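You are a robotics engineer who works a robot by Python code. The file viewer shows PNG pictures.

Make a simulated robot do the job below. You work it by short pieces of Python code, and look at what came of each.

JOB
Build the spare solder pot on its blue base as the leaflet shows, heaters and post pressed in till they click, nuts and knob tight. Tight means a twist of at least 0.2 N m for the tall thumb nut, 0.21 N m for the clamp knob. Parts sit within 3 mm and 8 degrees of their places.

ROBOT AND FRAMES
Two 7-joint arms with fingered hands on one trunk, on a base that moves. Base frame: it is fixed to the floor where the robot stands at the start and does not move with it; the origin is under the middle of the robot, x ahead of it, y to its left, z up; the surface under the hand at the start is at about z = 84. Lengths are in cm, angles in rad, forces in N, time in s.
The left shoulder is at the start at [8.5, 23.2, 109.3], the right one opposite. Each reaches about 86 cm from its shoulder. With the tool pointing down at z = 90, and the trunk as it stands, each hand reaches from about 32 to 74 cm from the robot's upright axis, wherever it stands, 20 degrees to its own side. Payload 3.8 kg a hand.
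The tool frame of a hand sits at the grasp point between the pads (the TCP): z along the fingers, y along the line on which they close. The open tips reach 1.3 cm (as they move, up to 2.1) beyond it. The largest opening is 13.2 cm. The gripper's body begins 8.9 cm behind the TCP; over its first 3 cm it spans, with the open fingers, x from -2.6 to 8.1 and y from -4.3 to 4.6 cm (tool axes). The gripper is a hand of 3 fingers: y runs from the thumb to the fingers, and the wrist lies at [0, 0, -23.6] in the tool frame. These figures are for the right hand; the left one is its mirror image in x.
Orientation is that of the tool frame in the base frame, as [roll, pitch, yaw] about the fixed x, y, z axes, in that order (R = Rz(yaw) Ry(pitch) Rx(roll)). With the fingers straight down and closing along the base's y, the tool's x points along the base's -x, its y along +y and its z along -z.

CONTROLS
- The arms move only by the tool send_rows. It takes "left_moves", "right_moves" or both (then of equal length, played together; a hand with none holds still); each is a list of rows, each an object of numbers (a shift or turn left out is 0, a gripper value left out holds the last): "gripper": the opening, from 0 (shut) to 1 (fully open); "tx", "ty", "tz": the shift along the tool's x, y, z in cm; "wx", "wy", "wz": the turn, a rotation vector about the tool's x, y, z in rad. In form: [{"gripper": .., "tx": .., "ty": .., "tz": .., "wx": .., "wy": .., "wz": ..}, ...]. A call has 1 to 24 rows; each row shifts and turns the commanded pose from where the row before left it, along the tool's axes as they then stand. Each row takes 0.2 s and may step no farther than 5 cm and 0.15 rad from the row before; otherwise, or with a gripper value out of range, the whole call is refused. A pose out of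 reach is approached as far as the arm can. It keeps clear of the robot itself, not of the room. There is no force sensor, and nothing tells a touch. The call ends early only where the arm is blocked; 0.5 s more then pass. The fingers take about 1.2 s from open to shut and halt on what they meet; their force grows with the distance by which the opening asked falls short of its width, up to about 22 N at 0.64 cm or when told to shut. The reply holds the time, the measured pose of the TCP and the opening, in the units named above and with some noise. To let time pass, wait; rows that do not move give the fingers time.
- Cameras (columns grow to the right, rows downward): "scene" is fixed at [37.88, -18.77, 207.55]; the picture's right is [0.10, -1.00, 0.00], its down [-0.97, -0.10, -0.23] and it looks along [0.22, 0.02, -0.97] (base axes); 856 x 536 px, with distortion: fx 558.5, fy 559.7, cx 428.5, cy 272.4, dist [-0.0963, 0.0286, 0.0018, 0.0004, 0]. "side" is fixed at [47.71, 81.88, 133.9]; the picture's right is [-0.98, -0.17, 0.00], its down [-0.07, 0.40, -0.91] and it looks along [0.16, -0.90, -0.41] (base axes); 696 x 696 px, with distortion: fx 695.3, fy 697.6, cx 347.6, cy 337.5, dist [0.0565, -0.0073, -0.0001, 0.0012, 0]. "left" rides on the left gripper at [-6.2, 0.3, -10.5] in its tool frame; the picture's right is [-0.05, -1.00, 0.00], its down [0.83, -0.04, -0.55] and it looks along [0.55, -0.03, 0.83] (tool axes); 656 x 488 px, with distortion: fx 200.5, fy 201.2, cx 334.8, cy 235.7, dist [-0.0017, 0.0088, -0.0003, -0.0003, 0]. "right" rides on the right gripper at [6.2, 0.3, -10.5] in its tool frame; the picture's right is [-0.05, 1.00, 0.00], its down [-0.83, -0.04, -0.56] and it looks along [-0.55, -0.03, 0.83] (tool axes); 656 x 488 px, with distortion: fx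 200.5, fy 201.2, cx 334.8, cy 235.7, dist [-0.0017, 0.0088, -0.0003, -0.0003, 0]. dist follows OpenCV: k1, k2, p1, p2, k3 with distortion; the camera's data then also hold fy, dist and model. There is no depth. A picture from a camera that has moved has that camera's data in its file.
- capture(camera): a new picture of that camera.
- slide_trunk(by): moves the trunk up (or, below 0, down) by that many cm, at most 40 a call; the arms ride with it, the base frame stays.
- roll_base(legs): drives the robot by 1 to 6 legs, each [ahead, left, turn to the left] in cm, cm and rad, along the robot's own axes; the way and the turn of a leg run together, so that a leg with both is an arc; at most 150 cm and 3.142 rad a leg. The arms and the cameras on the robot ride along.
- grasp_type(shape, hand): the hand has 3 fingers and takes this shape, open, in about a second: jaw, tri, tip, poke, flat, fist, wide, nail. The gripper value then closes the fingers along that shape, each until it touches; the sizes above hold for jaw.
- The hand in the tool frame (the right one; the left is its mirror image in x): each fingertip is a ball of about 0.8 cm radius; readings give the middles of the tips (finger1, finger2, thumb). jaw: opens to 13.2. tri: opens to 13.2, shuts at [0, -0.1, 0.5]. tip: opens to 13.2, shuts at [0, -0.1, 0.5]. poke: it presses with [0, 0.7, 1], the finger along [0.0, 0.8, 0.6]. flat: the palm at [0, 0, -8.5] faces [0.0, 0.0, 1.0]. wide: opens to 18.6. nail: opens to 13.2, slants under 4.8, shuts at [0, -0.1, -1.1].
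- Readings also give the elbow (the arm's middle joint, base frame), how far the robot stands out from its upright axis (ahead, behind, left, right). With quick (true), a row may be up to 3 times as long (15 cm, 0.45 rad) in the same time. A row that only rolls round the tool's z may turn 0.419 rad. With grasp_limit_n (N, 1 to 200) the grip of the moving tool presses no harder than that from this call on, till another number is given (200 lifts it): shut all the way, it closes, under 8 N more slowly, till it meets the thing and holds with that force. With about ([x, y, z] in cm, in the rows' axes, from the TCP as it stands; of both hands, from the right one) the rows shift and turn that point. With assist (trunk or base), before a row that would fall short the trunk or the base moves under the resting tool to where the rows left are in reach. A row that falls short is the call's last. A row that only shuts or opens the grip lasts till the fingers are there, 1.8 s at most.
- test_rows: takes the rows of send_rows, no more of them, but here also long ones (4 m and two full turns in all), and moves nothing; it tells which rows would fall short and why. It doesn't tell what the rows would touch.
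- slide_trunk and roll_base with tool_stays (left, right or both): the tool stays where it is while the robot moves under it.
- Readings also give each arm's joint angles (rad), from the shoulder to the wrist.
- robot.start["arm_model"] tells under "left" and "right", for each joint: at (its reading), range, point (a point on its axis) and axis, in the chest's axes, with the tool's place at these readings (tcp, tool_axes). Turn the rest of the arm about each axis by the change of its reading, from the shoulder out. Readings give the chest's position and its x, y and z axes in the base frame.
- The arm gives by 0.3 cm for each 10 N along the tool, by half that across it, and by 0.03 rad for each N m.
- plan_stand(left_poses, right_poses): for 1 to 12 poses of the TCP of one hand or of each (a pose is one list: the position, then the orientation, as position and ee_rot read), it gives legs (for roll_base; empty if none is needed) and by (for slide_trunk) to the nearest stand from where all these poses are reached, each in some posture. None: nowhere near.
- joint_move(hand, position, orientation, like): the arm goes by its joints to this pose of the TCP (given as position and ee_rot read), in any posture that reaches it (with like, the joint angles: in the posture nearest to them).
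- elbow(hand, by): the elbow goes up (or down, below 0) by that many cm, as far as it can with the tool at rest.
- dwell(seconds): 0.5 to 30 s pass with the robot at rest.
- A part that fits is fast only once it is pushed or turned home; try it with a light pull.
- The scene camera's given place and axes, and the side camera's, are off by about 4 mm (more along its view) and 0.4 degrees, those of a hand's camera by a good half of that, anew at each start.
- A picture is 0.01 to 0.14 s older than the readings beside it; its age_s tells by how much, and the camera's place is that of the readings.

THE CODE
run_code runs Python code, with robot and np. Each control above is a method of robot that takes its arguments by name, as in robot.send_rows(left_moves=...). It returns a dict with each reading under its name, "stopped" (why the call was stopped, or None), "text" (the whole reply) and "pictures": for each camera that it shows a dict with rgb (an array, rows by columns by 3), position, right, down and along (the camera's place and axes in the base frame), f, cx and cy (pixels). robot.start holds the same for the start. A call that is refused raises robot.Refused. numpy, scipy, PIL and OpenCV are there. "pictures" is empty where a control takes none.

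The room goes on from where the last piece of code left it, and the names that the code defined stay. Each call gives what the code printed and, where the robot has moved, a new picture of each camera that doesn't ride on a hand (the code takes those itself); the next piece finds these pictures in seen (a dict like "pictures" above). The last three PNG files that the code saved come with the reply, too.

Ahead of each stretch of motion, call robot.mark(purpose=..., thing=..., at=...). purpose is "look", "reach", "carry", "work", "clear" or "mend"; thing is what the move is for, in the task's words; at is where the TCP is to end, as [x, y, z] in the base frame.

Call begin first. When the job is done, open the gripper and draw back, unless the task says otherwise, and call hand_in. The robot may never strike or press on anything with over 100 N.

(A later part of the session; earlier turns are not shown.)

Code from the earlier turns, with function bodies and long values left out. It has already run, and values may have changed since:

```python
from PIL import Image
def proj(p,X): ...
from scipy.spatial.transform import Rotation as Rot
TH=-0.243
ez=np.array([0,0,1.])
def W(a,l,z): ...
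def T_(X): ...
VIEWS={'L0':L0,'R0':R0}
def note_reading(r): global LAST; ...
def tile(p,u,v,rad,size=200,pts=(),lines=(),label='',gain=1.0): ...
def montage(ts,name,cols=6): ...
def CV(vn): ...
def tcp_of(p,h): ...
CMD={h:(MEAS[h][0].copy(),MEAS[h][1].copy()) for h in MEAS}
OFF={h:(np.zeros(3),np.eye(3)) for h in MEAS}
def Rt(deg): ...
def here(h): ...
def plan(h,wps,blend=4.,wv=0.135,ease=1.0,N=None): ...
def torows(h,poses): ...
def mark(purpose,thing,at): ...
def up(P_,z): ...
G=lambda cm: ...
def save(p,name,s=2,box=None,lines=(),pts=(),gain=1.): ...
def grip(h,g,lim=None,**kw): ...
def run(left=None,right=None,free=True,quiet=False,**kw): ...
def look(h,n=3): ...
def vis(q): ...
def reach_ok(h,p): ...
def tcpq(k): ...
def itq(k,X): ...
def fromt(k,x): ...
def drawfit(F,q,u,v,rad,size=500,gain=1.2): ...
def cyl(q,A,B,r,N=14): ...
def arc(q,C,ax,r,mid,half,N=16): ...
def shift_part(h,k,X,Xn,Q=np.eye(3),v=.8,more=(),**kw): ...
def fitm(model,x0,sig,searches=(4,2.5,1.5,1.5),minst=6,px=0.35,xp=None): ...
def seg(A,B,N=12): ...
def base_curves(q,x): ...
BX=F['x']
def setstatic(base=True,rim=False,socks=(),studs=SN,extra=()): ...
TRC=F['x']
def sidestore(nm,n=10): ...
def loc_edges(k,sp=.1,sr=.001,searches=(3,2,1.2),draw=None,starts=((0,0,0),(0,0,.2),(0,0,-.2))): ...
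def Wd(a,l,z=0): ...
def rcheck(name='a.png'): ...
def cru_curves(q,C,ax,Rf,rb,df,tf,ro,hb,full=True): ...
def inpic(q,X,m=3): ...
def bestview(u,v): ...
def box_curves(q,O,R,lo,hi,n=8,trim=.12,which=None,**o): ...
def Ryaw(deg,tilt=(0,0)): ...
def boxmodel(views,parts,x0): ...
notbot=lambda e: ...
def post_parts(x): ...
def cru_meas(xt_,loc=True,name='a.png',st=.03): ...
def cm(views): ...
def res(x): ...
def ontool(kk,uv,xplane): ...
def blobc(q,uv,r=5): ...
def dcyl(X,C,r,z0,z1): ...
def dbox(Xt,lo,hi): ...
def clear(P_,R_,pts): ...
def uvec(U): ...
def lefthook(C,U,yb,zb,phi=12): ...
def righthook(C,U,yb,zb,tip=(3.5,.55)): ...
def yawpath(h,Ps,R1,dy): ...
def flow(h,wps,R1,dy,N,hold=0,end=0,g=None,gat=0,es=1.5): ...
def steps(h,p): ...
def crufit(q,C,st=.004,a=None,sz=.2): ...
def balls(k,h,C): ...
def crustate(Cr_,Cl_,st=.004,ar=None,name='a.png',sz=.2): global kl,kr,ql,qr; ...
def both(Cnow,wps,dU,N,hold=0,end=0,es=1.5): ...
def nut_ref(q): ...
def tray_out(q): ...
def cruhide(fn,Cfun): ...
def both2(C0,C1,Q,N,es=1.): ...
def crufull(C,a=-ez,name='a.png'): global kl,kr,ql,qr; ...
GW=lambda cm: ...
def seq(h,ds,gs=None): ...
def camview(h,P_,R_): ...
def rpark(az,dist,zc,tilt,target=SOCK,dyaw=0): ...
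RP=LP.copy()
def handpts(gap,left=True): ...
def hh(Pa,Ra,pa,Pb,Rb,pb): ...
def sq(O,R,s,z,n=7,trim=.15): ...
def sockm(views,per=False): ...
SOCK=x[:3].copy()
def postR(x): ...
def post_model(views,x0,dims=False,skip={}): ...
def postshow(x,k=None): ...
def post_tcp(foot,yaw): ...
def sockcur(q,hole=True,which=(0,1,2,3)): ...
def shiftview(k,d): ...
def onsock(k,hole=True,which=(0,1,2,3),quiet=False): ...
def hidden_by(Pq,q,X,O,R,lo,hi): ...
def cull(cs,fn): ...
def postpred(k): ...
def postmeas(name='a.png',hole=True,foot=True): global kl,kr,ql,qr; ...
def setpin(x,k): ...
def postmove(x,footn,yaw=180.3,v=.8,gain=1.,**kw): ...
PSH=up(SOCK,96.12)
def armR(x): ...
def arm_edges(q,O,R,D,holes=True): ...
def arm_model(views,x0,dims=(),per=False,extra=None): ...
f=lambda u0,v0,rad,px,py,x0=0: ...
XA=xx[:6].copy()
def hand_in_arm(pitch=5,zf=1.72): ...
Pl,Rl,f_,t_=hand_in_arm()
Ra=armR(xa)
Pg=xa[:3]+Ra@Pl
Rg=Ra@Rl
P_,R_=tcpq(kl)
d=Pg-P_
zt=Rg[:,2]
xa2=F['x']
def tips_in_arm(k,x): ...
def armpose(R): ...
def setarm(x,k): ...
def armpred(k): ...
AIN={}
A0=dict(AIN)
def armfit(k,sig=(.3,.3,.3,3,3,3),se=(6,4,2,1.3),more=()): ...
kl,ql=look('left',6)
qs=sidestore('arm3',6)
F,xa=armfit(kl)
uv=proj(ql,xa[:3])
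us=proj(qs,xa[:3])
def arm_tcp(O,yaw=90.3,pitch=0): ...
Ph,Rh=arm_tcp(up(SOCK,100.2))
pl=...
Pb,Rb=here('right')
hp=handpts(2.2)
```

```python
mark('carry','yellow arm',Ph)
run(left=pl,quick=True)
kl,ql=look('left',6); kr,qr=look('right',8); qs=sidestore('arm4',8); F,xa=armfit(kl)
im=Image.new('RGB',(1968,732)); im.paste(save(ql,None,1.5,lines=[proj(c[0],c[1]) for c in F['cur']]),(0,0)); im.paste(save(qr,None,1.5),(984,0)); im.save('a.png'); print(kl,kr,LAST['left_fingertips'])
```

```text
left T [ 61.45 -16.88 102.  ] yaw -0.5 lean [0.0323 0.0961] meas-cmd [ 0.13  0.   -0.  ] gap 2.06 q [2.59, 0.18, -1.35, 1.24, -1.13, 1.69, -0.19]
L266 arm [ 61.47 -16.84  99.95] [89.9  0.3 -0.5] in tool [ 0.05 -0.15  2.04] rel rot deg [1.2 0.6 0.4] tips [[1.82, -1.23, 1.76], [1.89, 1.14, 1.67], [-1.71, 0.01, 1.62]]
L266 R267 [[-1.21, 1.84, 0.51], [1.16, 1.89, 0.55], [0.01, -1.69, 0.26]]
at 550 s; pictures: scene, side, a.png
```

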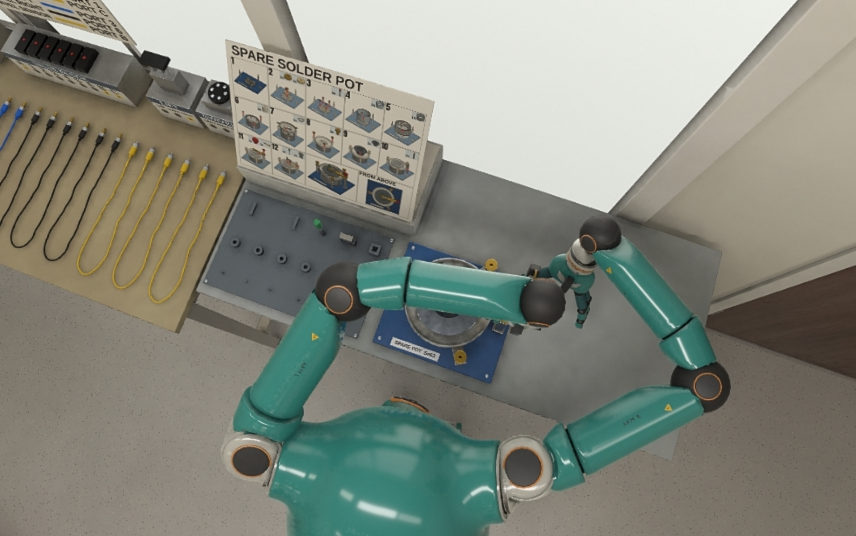

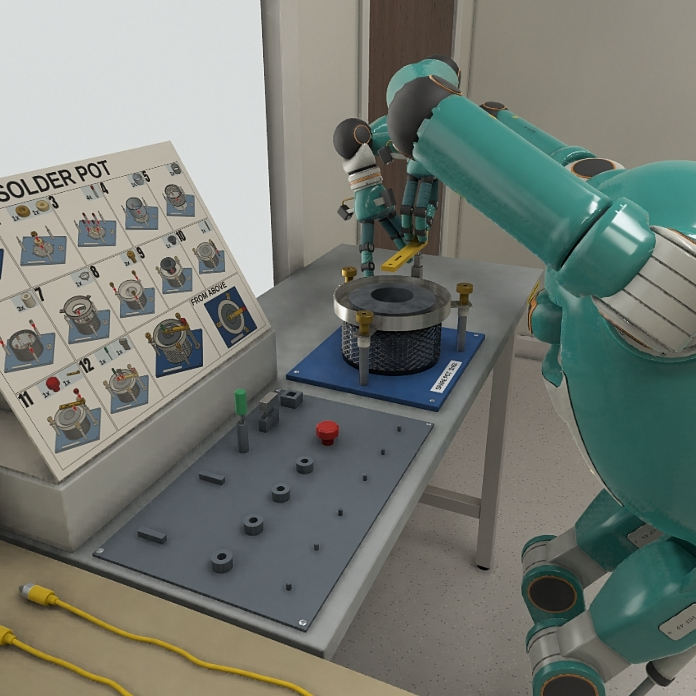

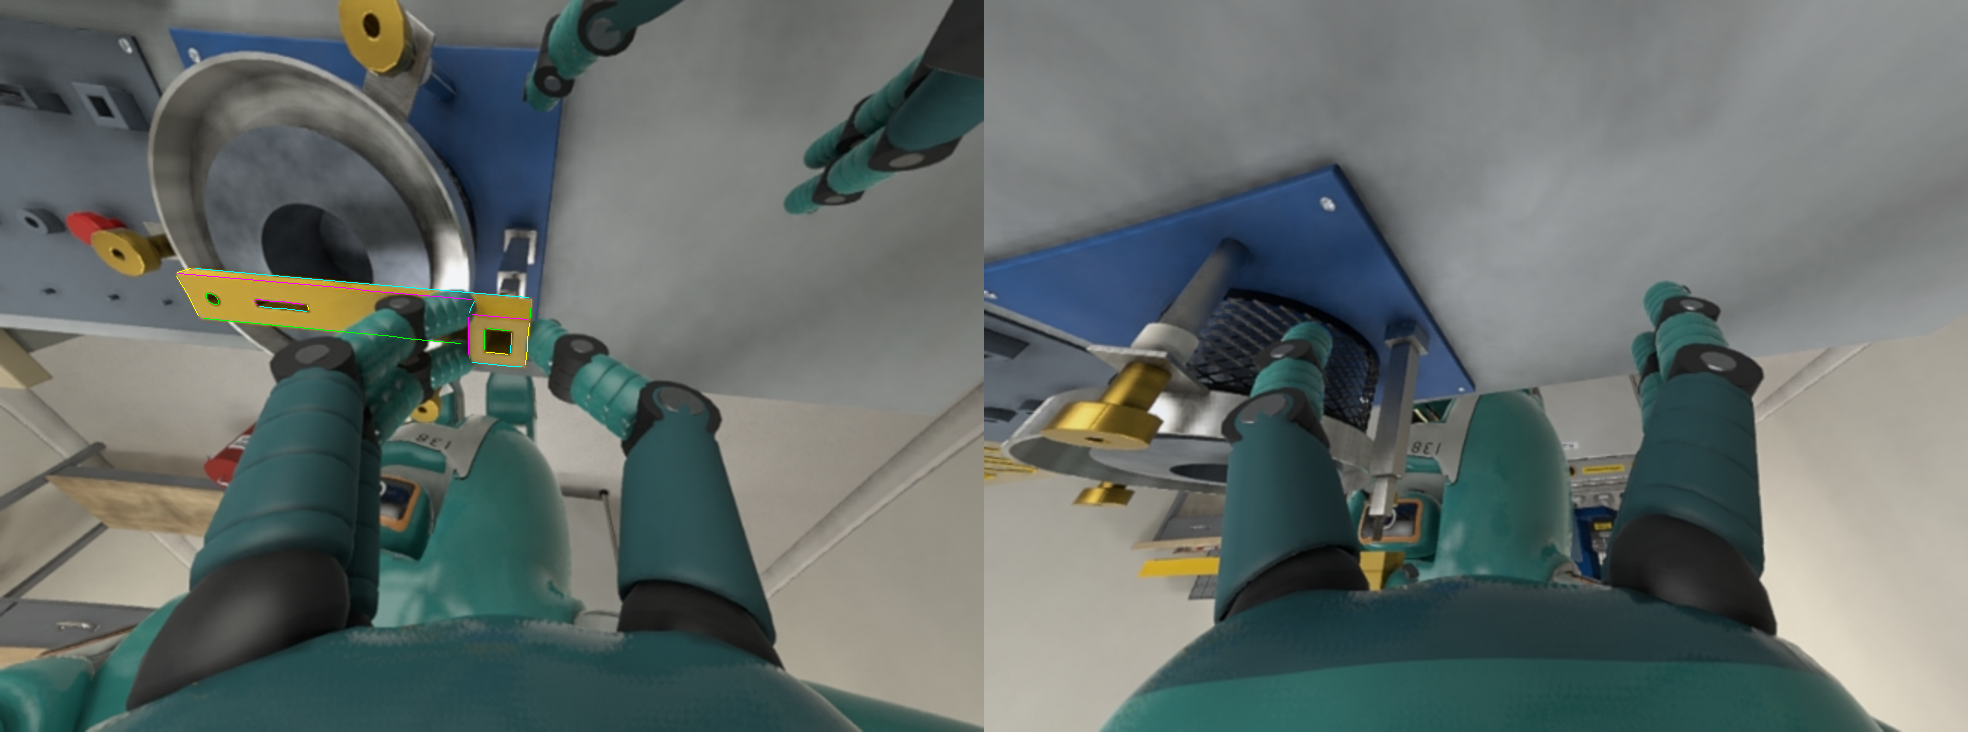

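```python
xPo=np.r_[PSH,.3,0,0]
# refit the post's top in the free right view
hidA=lambda xa:(lambda q,X:hidden_by(None,q,X,xa[:3],armR(xa),(-1.35,-1.25,-.1),(1.35,1.25,2.3))|hidden_by(None,q,X,xa[:3],armR(xa),(-1.3,-1.25,-.1),(14.7,1.25,.9)))
hidP=lambda q,X:hidden_by(None,q,X,PSH,Ryaw(.3),(-.95,-.95,-9.6),(.95,.95,0))
def postcur(q,parts=('b','sh','t')):
    c=post_model([(q,list(parts))],xPo)(xPo)
    if 'b' in parts: c+=[e[:3] for e in box_curves(q,PSH,Ryaw(.3),(-.783,-.783,-3.2),(.783,.783,0),n=6,minst=3) if e[3][0]==2]
    return c
def hidT(q,X):   # hidden by the drip tray
    o=q['position']; out=np.zeros(len(X),bool)
    for z in(95.05,93.1):
        t=(z-o[2])/(X[:,2]-o[2]+1e-9); Y=o+(X-o)*t[:,None]; out|=(t>0)&(t<.98)&(np.linalg.norm((Y-TRC)[:,:2],axis=1)<9.4)
    return out
def armmeas(name='a.png',new=True):
    global kl,ql,kr,qr,qs
    if new: kl,ql=look('left',6); kr,qr=look('right',8); qs=sidestore('arm',8)
    hA=hidA(armpred(kl))
    setstatic(False,False,[],[],[lambda q:cull(cull(cull(base_curves(q,BX)[:4]+sockcur(q,False),hidP),hidT)+postcur(q)+(tray_out(q) if q['position'][2]>104 else []),hA)])
    ql=loc_edges(kl,starts=((0,0,0),)); qr=loc_edges(kr,starts=((0,0,0),)); out=[]
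    for k in(kl,kr):
        q=CV(k); cs=cull(postcur(q),hA); F=fitm(lambda x:[(c[0],c[1]+np.r_[x,0],c[2]) for c in cs],[0,0],[.04,.04],searches=(2,1.3,1.)); print(k,'post off',np.round(T_(np.r_[F['x'],0])[:2],3),end='; '); out.append((shiftview(k,-np.r_[F['x'],0]),cs))
    ql,qr=out[0][0],out[1][0]; print()
    F,x=armfit(kl,se=(3,2.5,2,1.3)); print('  offset from post',np.round(T_(x[:3]-PSH),2))
    res={}
    for nm,q in(('right',qr),('side',qs)):
        e=np.cross(ez,x[:3]-q['position']); e/=np.linalg.norm(e); m=arm_model([q],x,extra=hidP if nm=='right' else None)
        G_=fitm(lambda y:m(np.r_[x[:3]+y[0]*e+y[1]*ez,x[3:]]),[0,0],[.2,.2],searches=(3,2,1.3)); print(' ',nm,'says shift along',np.round(T_(e)[:2],2),np.round(G_['x'],3),np.round(G_['sd'],3)); res[nm]=G_
    print('tcp-cmd',np.round(T_(tcp_of(VIEWS[kl],'left')[0]-here('left')[0]),2))
    t1=drawfit(F,ql,*proj(ql,up(SOCK,97.5)),60,660,1.2); ur=proj(qr,up(SOCK,97.5)); us=proj(qs,up(SOCK,98)+Wd(0,3))
    t2=tile(qr,ur[0]-8,ur[1],45,660,lines=[proj(qr,c[1]) for c in res['right']['cur']+postcur(qr)],gain=1.3); t3=tile(qs,us[0],us[1],32,660,lines=[proj(qs,c[1]) for c in res['side']['cur']+postcur(qs,('sh','t'))],gain=1.3)
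    montage([t1,t2,t3],name); return x
xa=armmeas(new=False)
```

```text
loc L266 [ 0.1   0.02 -0.11] [-0.0011 -0.0005  0.0018] sd [0.016 0.016 0.017] n 196 med 0.42 sc 103
loc R267 [-0.11 -0.13  0.09] [0.0005 0.001  0.0006] sd [0.015 0.023 0.02 ] n 125 med 0.25 sc 96
L266 post off [-0.005 -0.007]; R267 post off [ 0.029 -0.023]; 
L266 arm [ 61.51 -16.93 100.05] [89.8  0.3 -0.4] in tool [ 0.05 -0.15  2.05] rel rot deg [1.2 0.6 0.4] tips [[1.82, -1.23, 1.76], [1.89, 1.14, 1.67], [-1.71, 0.01, 1.62]]
  offset from post [-0.2   0.04  3.93]
  right says shift along [-0.52 -0.85] [ 0.006 -0.239] [0.021 0.009]
  side says shift along [0.95 0.31] [-0.008 -0.116] [0.016 0.015]
tcp-cmd [0. 0. 0.]
at 550 s; pictures: a.png
```

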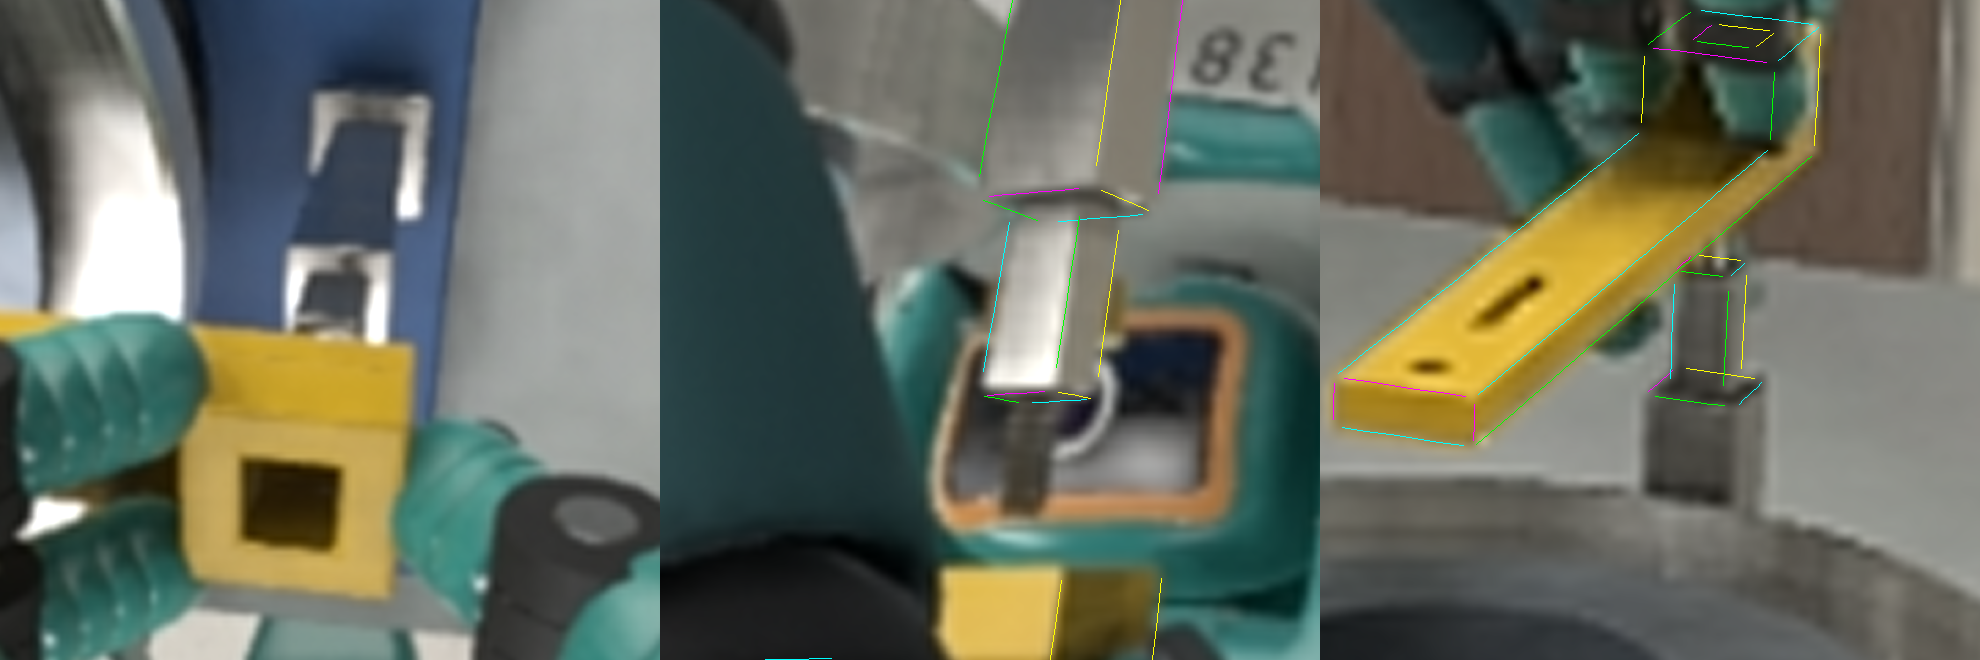

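```python
def armmove(x,On,yaw=90.2,pitch=0.,v=.7,gain=1.,**kw):
    Q=Rot.from_rotvec(gain*Rot.from_matrix(armR(np.r_[0,0,0,yaw,pitch,0])@armR(x).T).as_rotvec()).as_matrix(); return shift_part('left',kl,x[:3],On,Q,v=v,**kw)
pl=armmove(xa,up(SOCK,99.6)+Wd(-.04,0),v=.5,more=[dict(d=-1.15*ez,v=.6)]); mark('carry','yellow arm',pl[-1][0]+OFF['left'][0])
run(left=pl,free=False)
xa=armmeas()
```

```text
left T [ 61.63 -17.05 100.39] yaw -0.3 lean [0.0233 0.1042] meas-cmd [ 0.13 -0.12 -0.02] gap 2.06 q [2.57, 0.16, -1.36, 1.24, -1.14, 1.67, -0.18]
loc L268 [-0.01 -0.05 -0.02] [-0.002   0.0001  0.0019] sd [0.017 0.017 0.014] n 176 med 0.36 sc 83
loc R269 [-0.12 -0.13  0.07] [0.0005 0.0013 0.0005] sd [0.014 0.023 0.02 ] n 132 med 0.25 sc 99
L268 post off [ 0.02  -0.016]; R269 post off [ 0.024 -0.021]; 
L268 arm [ 61.63 -16.97  98.31] [90.  -0.2  0.2] in tool [ 0.06 -0.15  2.07] rel rot deg [1.2 0.5 0.4] tips [[1.82, -1.24, 1.78], [1.88, 1.13, 1.69], [-1.71, -0.01, 1.65]]
  offset from post [-0.09 -0.    2.19]
  right says shift along [-0.52 -0.85] [ 0.005 -0.032] [0.015 0.008]
  side says shift along [0.95 0.31] [-0.     0.053] [0.018 0.017]
tcp-cmd [ 0.   -0.12 -0.01]
at 551 s; pictures: scene, side, a.png
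```

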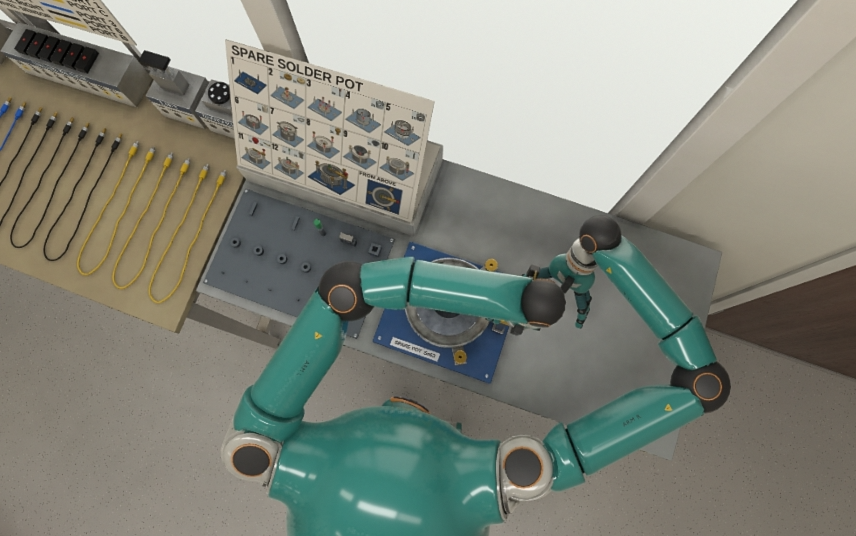

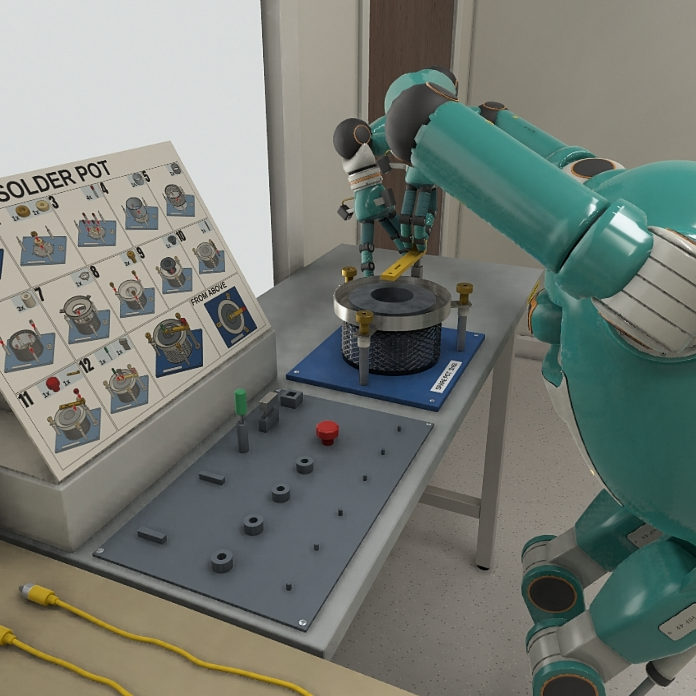

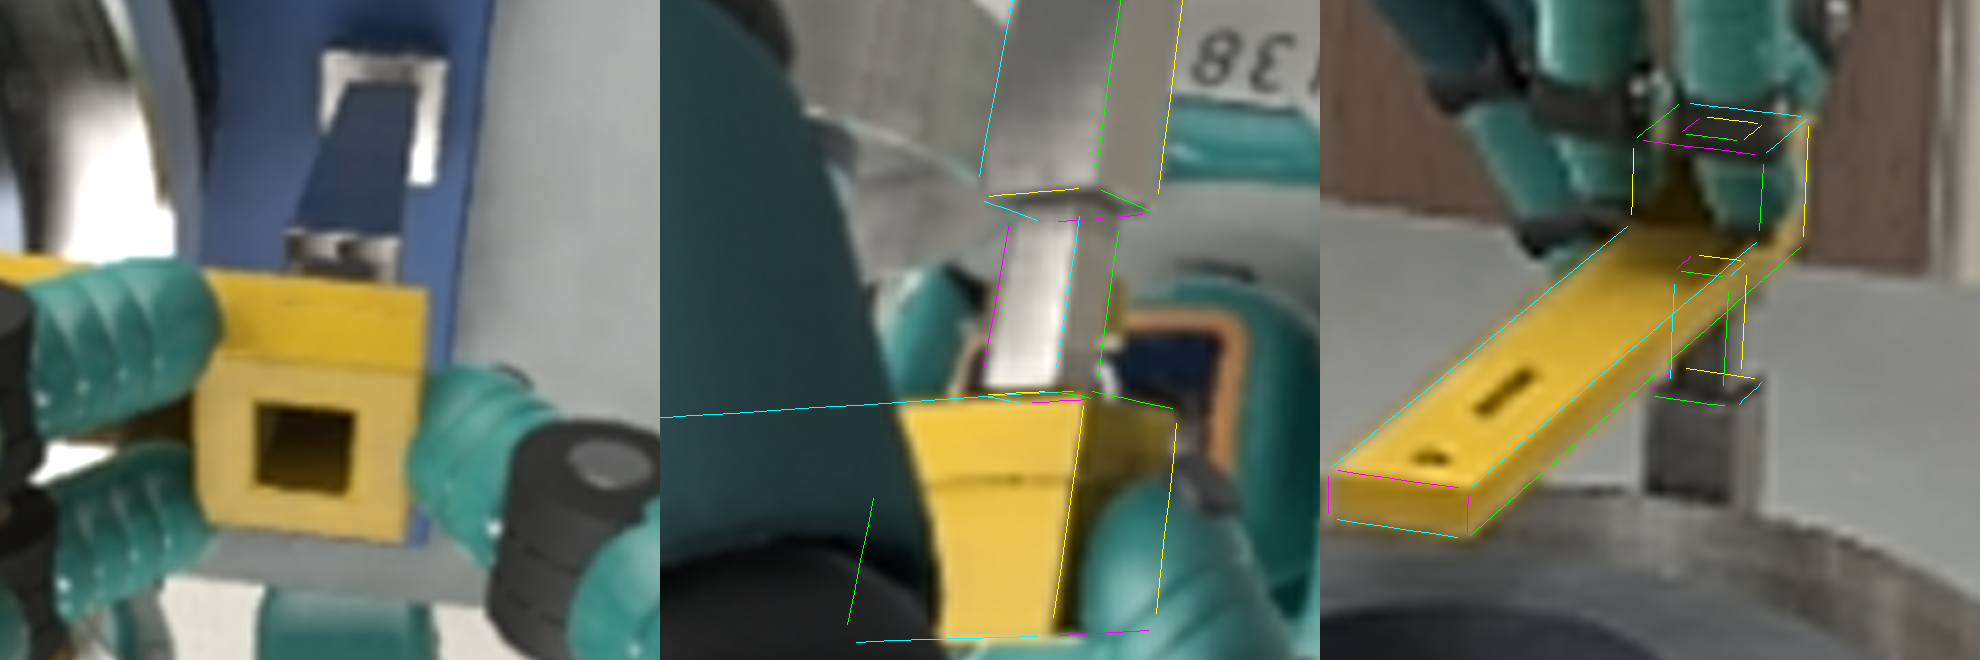

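```python
pl=plan('left',[dict(d=Wd(.08,0,-.04),v=.1,b=0),dict(d=-1.0*ez,v=.3)],ease=.5); mark('carry','yellow arm',pl[-1][0]+OFF['left'][0])
run(left=pl,free=False)
xa=armmeas()
```

```text
left T [ 61.8  -17.11  99.47] yaw -0.2 lean [0.0223 0.1046] meas-cmd [ 0.22 -0.18  0.11] gap 2.05 q [2.56, 0.15, -1.37, 1.24, -1.15, 1.66, -0.18]
loc L270 [-0.02 -0.03 -0.  ] [-0.0022 -0.0005  0.0023] sd [0.016 0.016 0.013] n 167 med 0.34 sc 72
loc R271 [-0.1  -0.08  0.09] [0.0005 0.0008 0.0016] sd [0.015 0.023 0.018] n 118 med 0.26 sc 87
L270 post off [ 0.009 -0.022]; R271 post off [ 0.018 -0.017]; 
L270 arm [ 61.77 -16.98  97.45] [90.1 -0.3  0.9] in tool [ 0.06 -0.13  2.02] rel rot deg [1.9 0.4 0.5] tips [[1.8, -1.22, 1.74], [1.87, 1.14, 1.62], [-1.72, 0.02, 1.6]]
  offset from post [ 0.06 -0.02  1.33]
  right says shift along [-0.53 -0.85] [ 0.049 -0.037] [0.013 0.008]
  side says shift along [0.95 0.31] [-0.057 -0.007] [0.018 0.017]
tcp-cmd [ 0.09 -0.18  0.11]
at 553 s; pictures: scene, side, a.png
```

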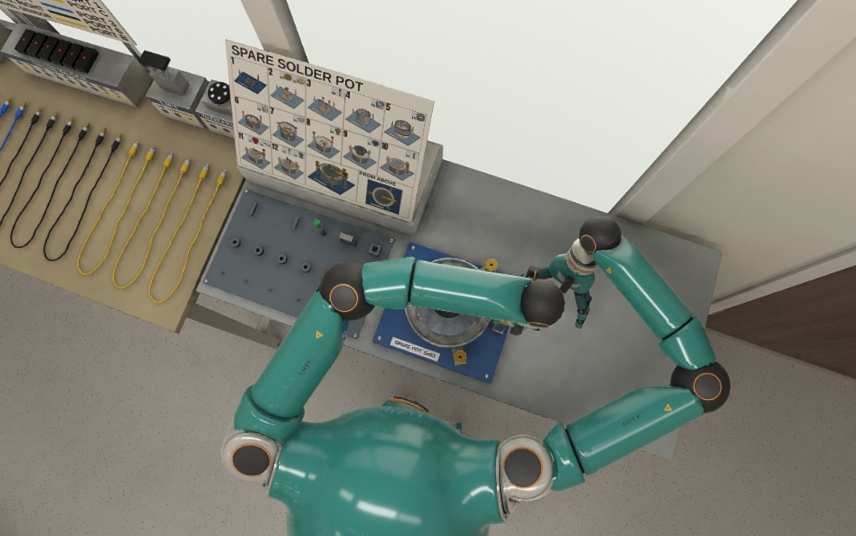

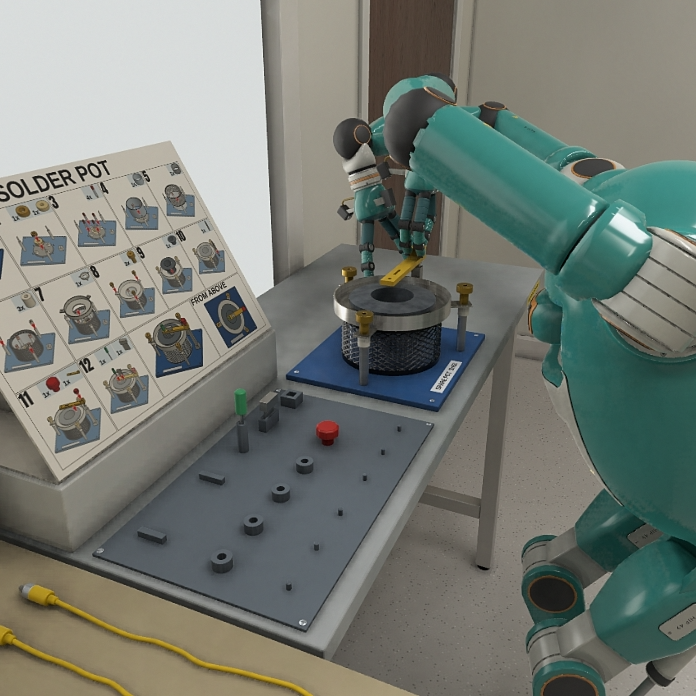

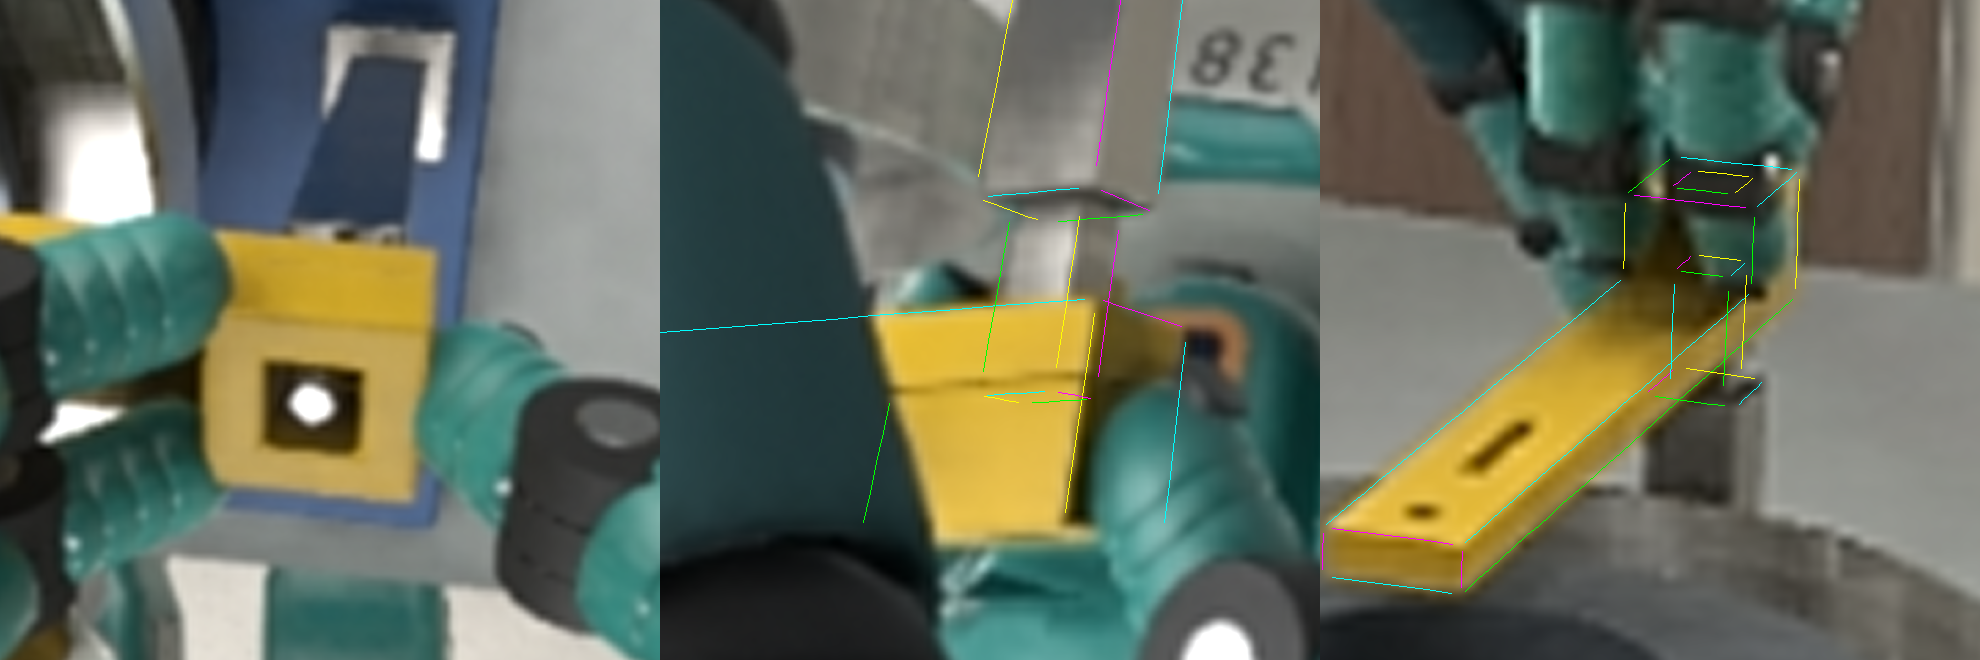

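```python
pl=plan('left',[dict(d=Wd(-.05,.03,-1.5),v=.4)],ease=.5); mark('carry','yellow arm',here('left')[0]-1.3*ez)
run(left=pl,free=False)
xa=armmeas()
```

```text
left T [ 61.64 -17.12  98.18] yaw -0.2 lean [0.0243 0.1004] meas-cmd [ 0.11 -0.22  0.32] gap 2.05 q [2.53, 0.16, -1.38, 1.28, -1.17, 1.63, -0.16]
loc L272 [-0.07 -0.13 -0.04] [-0.0019 -0.0009  0.0031] sd [0.016 0.015 0.012] n 159 med 0.35 sc 72
loc R273 [-0.09 -0.14  0.15] [ 0.0002 -0.0002  0.0007] sd [0.016 0.024 0.026] n 85 med 0.16 sc 81
L272 post off [ 0.009 -0.016]; R273 post off [-0.019  0.01 ]; 
L272 arm [ 61.76 -16.98  96.16] [90.   0.2 -0.4] in tool [ 0.02 -0.16  2.  ] rel rot deg [0.7 0.7 0.3] tips [[1.83, -1.22, 1.7], [1.9, 1.15, 1.63], [-1.7, 0.02, 1.57]]
  offset from post [ 0.04 -0.01  0.04]
  right says shift along [-0.53 -0.85] [ 0.041 -0.093] [0.015 0.008]
  side says shift along [0.95 0.31] [-0.061 -0.019] [0.02  0.018]
tcp-cmd [-0.02 -0.22  0.32]
at 554 s; pictures: scene, side, a.png
```

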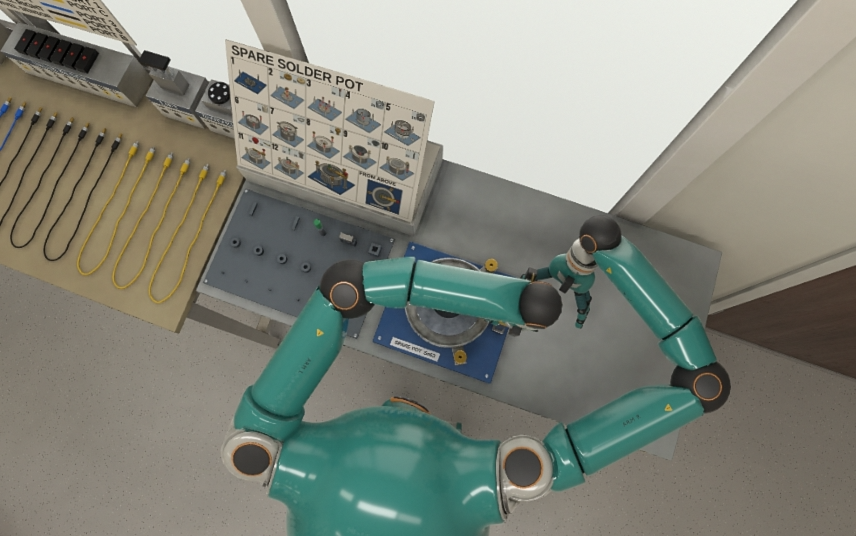

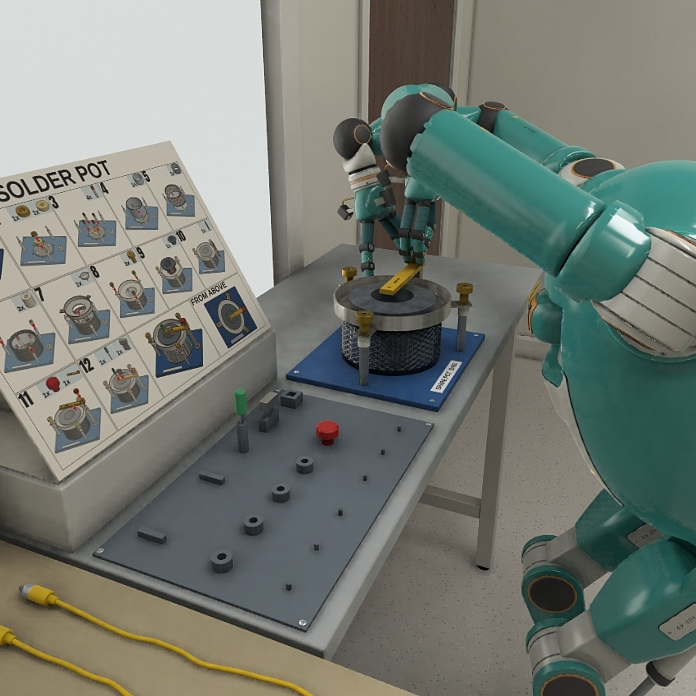

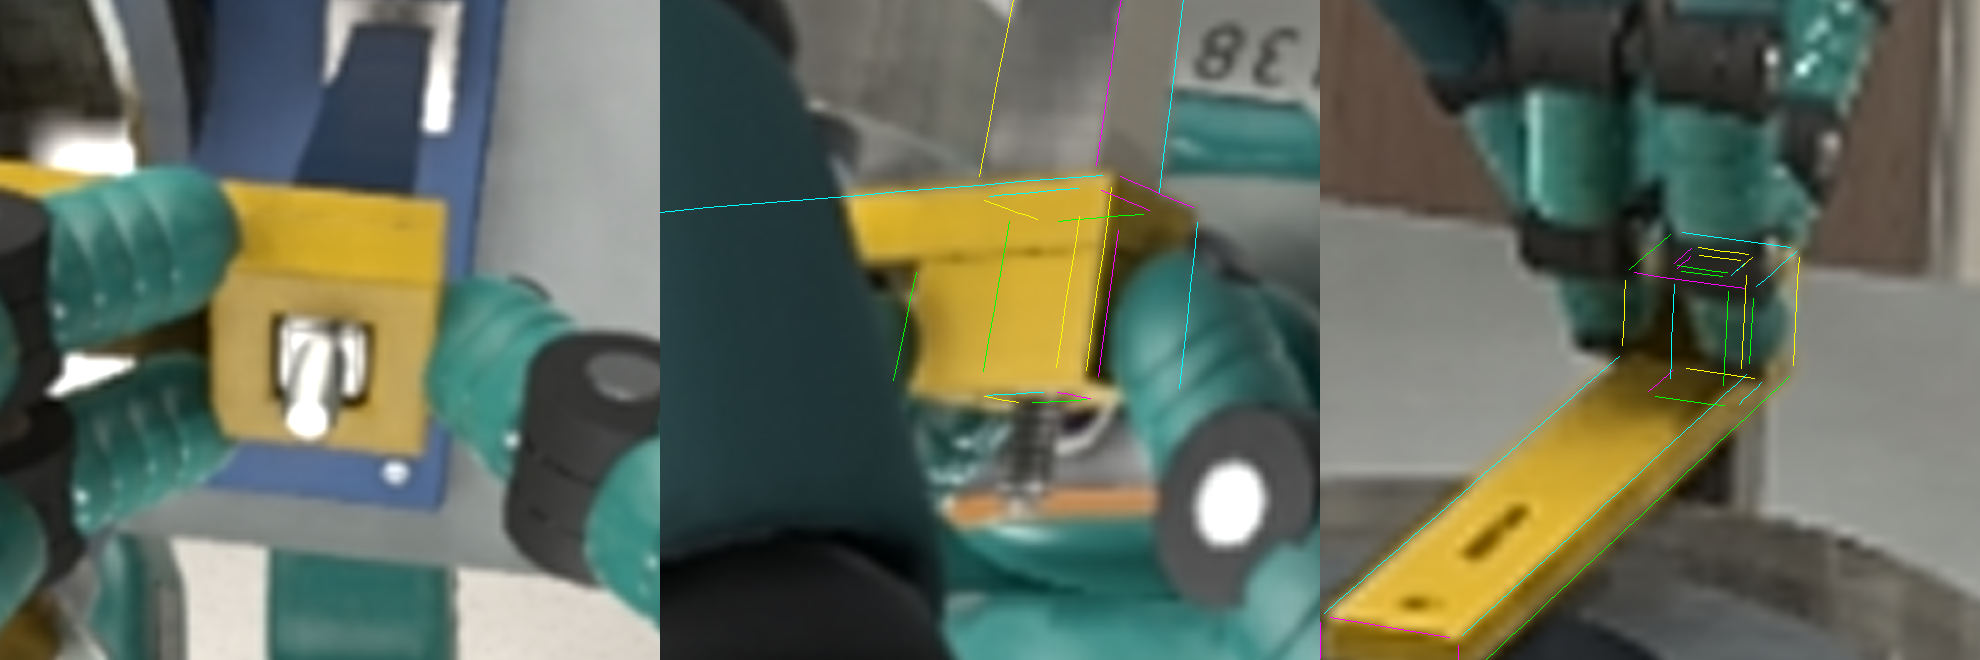

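```python
KN=W(60.15,22.0,86.75); XARM=xa.copy()
qs=sidestore('knob0',12); us=proj(qs,KN-.8*ez); ts=[tile(qs,us[0],us[1],22,400,gain=1.2)]
for k in('L148','L170','L171','L243','L230','R229'):
    q=CV(k); uv=proj(q,KN-.8*ez); ts.append(tile(q,uv[0],uv[1],200*3/np.linalg.norm(KN-q['position'])*1.3,400,label=k))
montage(ts,'a.png',4)
```

```text
at 554 s; pictures: a.png
```

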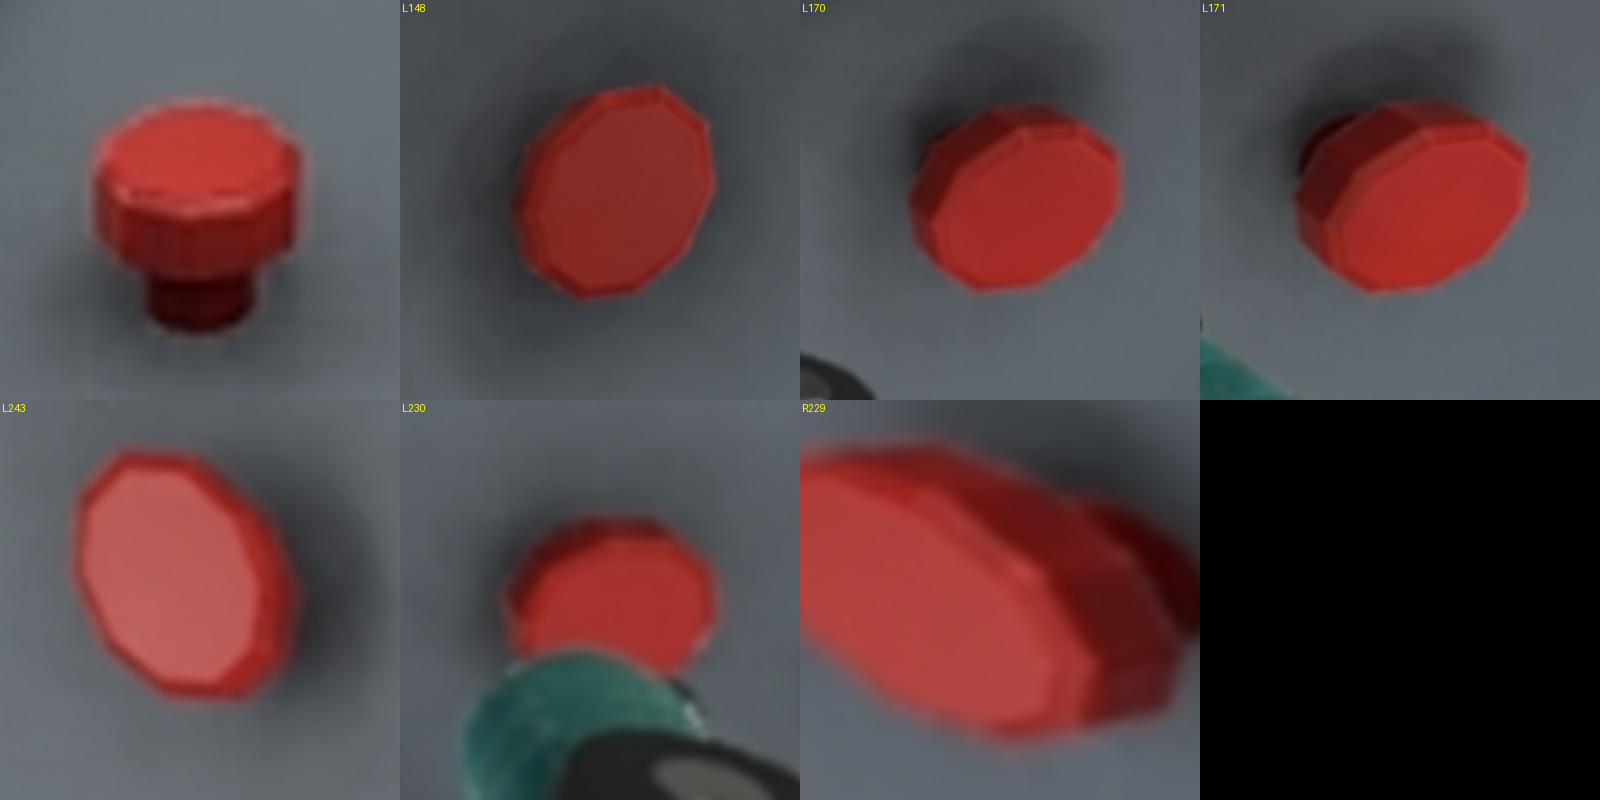

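```python
KD=dict(R=1.55,Rt=1.33,hc=.2,hb=1.25,rs=.8,H=2.45); KDK=list(KD); NG=10
def knobR(x): return Rot.from_rotvec([-x[5],x[4],0]).as_matrix()@Rot.from_euler('z',TH+np.radians(x[3])).as_matrix()
def knob_pts(x,D):
    R=knobR(x); th=np.radians(360/NG*np.arange(NG+1)); ring=lambda r,z:x[:3]+np.c_[r*np.cos(th),r*np.sin(th),np.full(NG+1,-z)]@R.T
    return R,ring(D['Rt'],0),ring(D['R'],D['hc']),ring(D['R'],D['hb'])
def knob_model(views,x0,dims=(),per=False,stem=True,extra=None,inner=True):
    """x: top centre, phase of a corner (deg), lean of the up axis"""
    def unpack(x): D=dict(KD); D.update(zip(dims,x[6:6+len(dims)])); return D
    D0=unpack(x0); R0,A,B,C=knob_pts(x0,D0); sel=[]
    for q in views:
        o=q['position']; S_=[]; side=[]; ch=[]
        for i in range(NG):
            t=np.radians(360/NG*(i+.5)); n=R0@[np.cos(t),np.sin(t),0]; mid=(B[i]+B[i+1])/2; v=(o-mid)/np.linalg.norm(o-mid); nc=(n*D0['hc']+R0[:,2]*(D0['R']-D0['Rt'])*.95); nc/=np.linalg.norm(nc); side.append(n@v); ch.append(nc@v)
        topv=R0[:,2]@(o-x0[:3])>0
        for i in range(NG):
            if ch[i]<=0:
                if topv: S_.append((0,i,dict(minst=8)))
            else:
                if not topv: S_.append((0,i,dict(minst=8)))
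                elif inner and ch[i]>.5: S_.append((0,i,dict(minst=4,wt=.5,search=1.5)))
                if side[i]<=0: S_.append((1,i,dict(minst=8)))
                elif inner and side[i]>.3: S_.append((1,i,dict(minst=4,wt=.5,search=1.5)))
            if side[i]>0: S_.append((2,i,dict(minst=6)))
            if (side[i]>0)!=(side[i-1]>0): S_.append((3,i,dict(minst=8)))
        sel.append(S_)
    def curves(x,j,q,S_):
        D=unpack(x); y=x[:6].copy()
        if per: y[:3]+=x[6+len(dims)+3*j:9+len(dims)+3*j]
        R,A,B,C=knob_pts(y,D); c=[]
        for ty,i,o in S_:
            P0,P1=((A,B,C)[ty][i],(A,B,C)[ty][i+1]) if ty<3 else (B[i],C[i]); c.append((q,seg(P0+(P1-P0)*.18,P1+(P0-P1)*.18,4),o))
        if stem:
            ax=-R[:,2]; c+=[(q,l,dict(minst=5)) for l in cyl(q,y[:3]+(D['hb']+.1)*ax,y[:3]+(D['H']-.1)*ax,D['rs'],6)]+[(q,arc(q,y[:3]+D['H']*ax,ax,D['rs'],0,1.2,10),dict(minst=5))]
        return c
    def hidK(q,X):
        o=R0.T@(q['position']-x0[:3]); Y=(X-x0[:3])@R0; t=(-D0['hb']-o[2])/(Y[:,2]-o[2]+1e-9); Z=o+(Y-o)*t[:,None]
        return (Y[:,2]<-D0['hb']-.05)&(t<1)&(t>0)&(np.linalg.norm(Z[:,:2],axis=1)<D0['R']+.08)
    keep=[[~hidK(q,c[1])&inpic(q,c[1])&(~extra(q,c[1]) if extra else True) for c in curves(x0,j,q,S_)] for j,(q,S_) in enumerate(zip(views,sel))]
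    def m(x):
        return [(c[0],c[1][ok],c[2]) for j,(q,S_) in enumerate(zip(views,sel)) for c,ok in zip(curves(x,j,q,S_),keep[j]) if ok.sum()>=2]
    return m
def fitscore(F): return sum(np.sum(np.exp(-(np.sum((proj(c[0],c[1])-E)*nr,1)[ok]/.45)**2))*wt**2 for c,(E,nr,ok,wt) in zip(F['cur'],F['dat']))
vs=[qs]+[CV(k) for k in('L148','L170','L171','L243')]; best=None
for ph in(0,12,24):
    xx=np.r_[KN,ph,0,0,[KD[k] for k in KDK],np.zeros(3*len(vs))]; sig=[.2,.2,.1,8,1e-4,1e-4,.08,.1,.06,.1,.06,.08]+[.03]*3+[.08]*(3*len(vs)-3)
    for se in((3,2),(1.5,1.2)): F=fitm(knob_model(vs,xx,KDK,True),xx,sig,searches=se,xp=np.r_[xx[:12],np.zeros(3*len(vs))]); xx=F['x']
    print(ph,round(fitscore(F)),np.round(T_(xx[:3]),2),round(xx[3],1),np.round(xx[6:12],3))
    if best is None or fitscore(F)>fitscore(best): best=F
F=best; montage([drawfit(F,q,*proj(q,KN-.8*ez),q['f']*2.7/np.linalg.norm(KN-q['position']),390,1.1) for q in vs],'a.png',5)
```

```text
0 163 [60.17 22.08 86.83] 0.2 [1.479 1.275 0.2   1.243 0.783 2.506]
12 163 [60.18 22.07 86.82] 0.4 [1.482 1.276 0.202 1.234 0.785 2.508]
24 162 [60.18 22.07 86.82] 35.9 [1.482 1.28  0.199 1.227 0.788 2.504]
at 554 s; pictures: a.png
```

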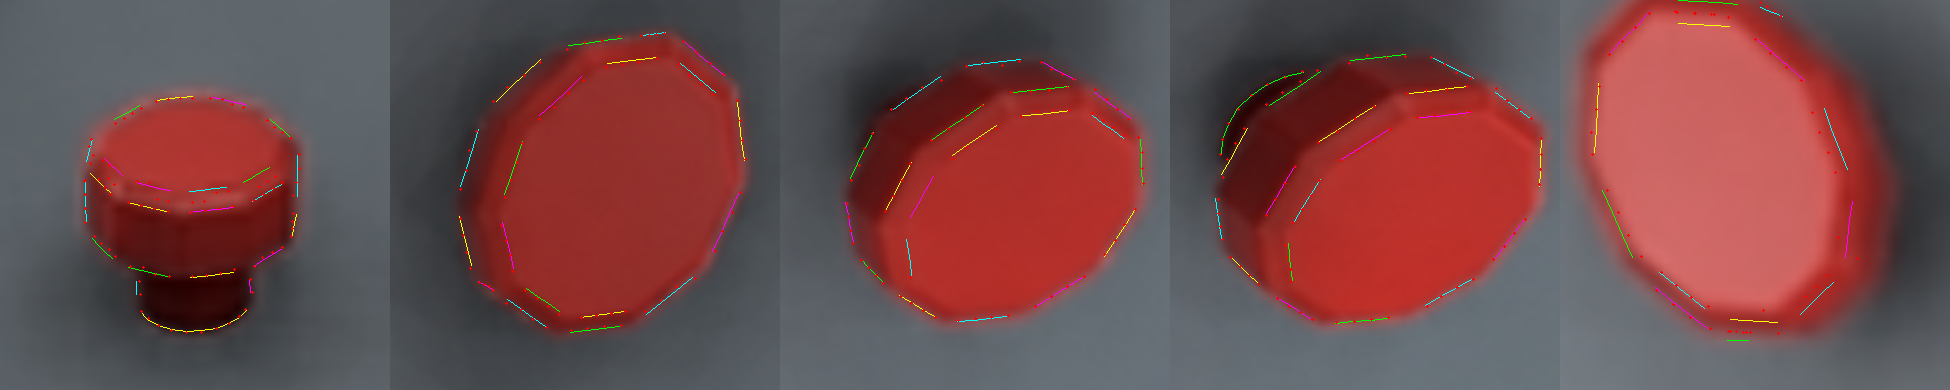

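```python
KD.update(zip(KDK,[1.485,1.278,.2,1.235,.785,2.505])); XK=np.r_[F['x'][:3],.2,0,0]
TK=np.array([.05,.05,-.27])
Pg=XK[:3]-Rt(108)@TK; Ph=Pg+3.2*ez
mark('clear','yellow arm',here('left')[0]+4*ez)
P0,R0=CMD['left']; first=[(P0+.3*ez,R0,None),(P0+.45*ez,R0,G(4.7)),(P0+1.1*ez,R0,None)]
sv=CMD['left']; CMD['left']=first[-1][:2]
pl=flow('left',[dict(d=3.6*ez,v=2.5,b=2.5),dict(p=W(60.8,11,102.3),v=4.2,b=6),dict(p=Ph+5*ez,v=4.2,b=3),dict(p=Ph,v=2.8)],Rt(108),108,17,hold=1,end=1)
CMD['left']=sv; pl=first+pl; print(steps('left',pl)); hp=handpts(4.7); Pb,Rb=here('right')
cl=[]
for a in pl:
    Pa,Ra_=a[0]+OFF['left'][0],OFF['left'][1]@a[1]; c2=clear(Pa,Ra_,hp); X=Pa+hp[:,:3]@Ra_.T; Xt=np.array([T_(x) for x in X])
    cl.append((c2['tray'],c2['nuts'],round((dcyl(X,SOCK,.3,85,99.4)-hp[:,3]).min(),1),round((dbox(Xt,(60.6,-18.2,96),(62.8,-2.4,96.9))-hp[:,3]).min(),1),hh(Pa,Ra_,hp,Pb,Rb,RP)))
print(np.array(cl).T); ok=reach_ok('left',pl)
if ok and steps('left',pl)[1]<.15 and np.array(cl)[3:].min()>.9:
    mark('reach','clamp knob',Ph); run(left=pl)
    kl,ql=look('left',6); F=fitm(knob_model([ql],XK),XK,[.3,.3,.05,2,1e-4,1e-4],searches=(5,3,2,1.3)); xk=F['x']; print(np.round(T_(xk[:3]),2),xk[3])
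    qs=sidestore('arm5',8); kr,qr=look('right',6)
    montage([drawfit(F,ql,*proj(ql,xk[:3]),80,660,1.1),tile(qs,405,278,40,660,gain=1.2),tile(qr,240,340,70,660,gain=1.2)],'a.png')
```

```text
(np.float64(3.32), np.float64(0.138))
[[ 2.1  2.3  2.9  3.9  5.8  6.3  5.8  5.8  5.8  5.8  5.8  5.8  6.7  8.5
  10.9 12.8 14.8 15.1 14.8 14.8]
 [ 7.3  7.3  7.5  7.9  8.6  8.4  8.4  8.6  7.4  5.8  5.2  4.8  4.4  5.2
   7.3  9.4 10.9 11.4 11.1 11.1]
 [ 1.9  1.9  1.9  1.9  2.1  1.5  3.4  6.2  9.4 12.8 16.4 20.1 23.7 27.2
  30.  32.8 34.9 35.4 35.3 35.3]
 [ 0.3  0.4  1.1  2.   3.6  4.   4.   4.   4.   4.   5.1  7.7 10.7 13.8
  16.8 19.1 21.  21.2 21.1 21.1]
 [ 5.4  5.5  6.1  7.   8.2  8.4  9.3 11.1 13.7 16.4 19.4 22.7 25.9 29.1
  32.1 35.  37.6 38.4 38.1 38. ]]
left T [60.45 22.02 89.96] yaw 108.0 lean [-0.0011  0.0008] meas-cmd [ 0.37 -0.11  0.21] gap 4.72 q [2.33, 1.33, -1.74, 2.1, -1.28, 1.33, 1.25]
[60.29 22.03 86.82] -0.6174572481830894
at 558 s; pictures: scene, side, a.png
```

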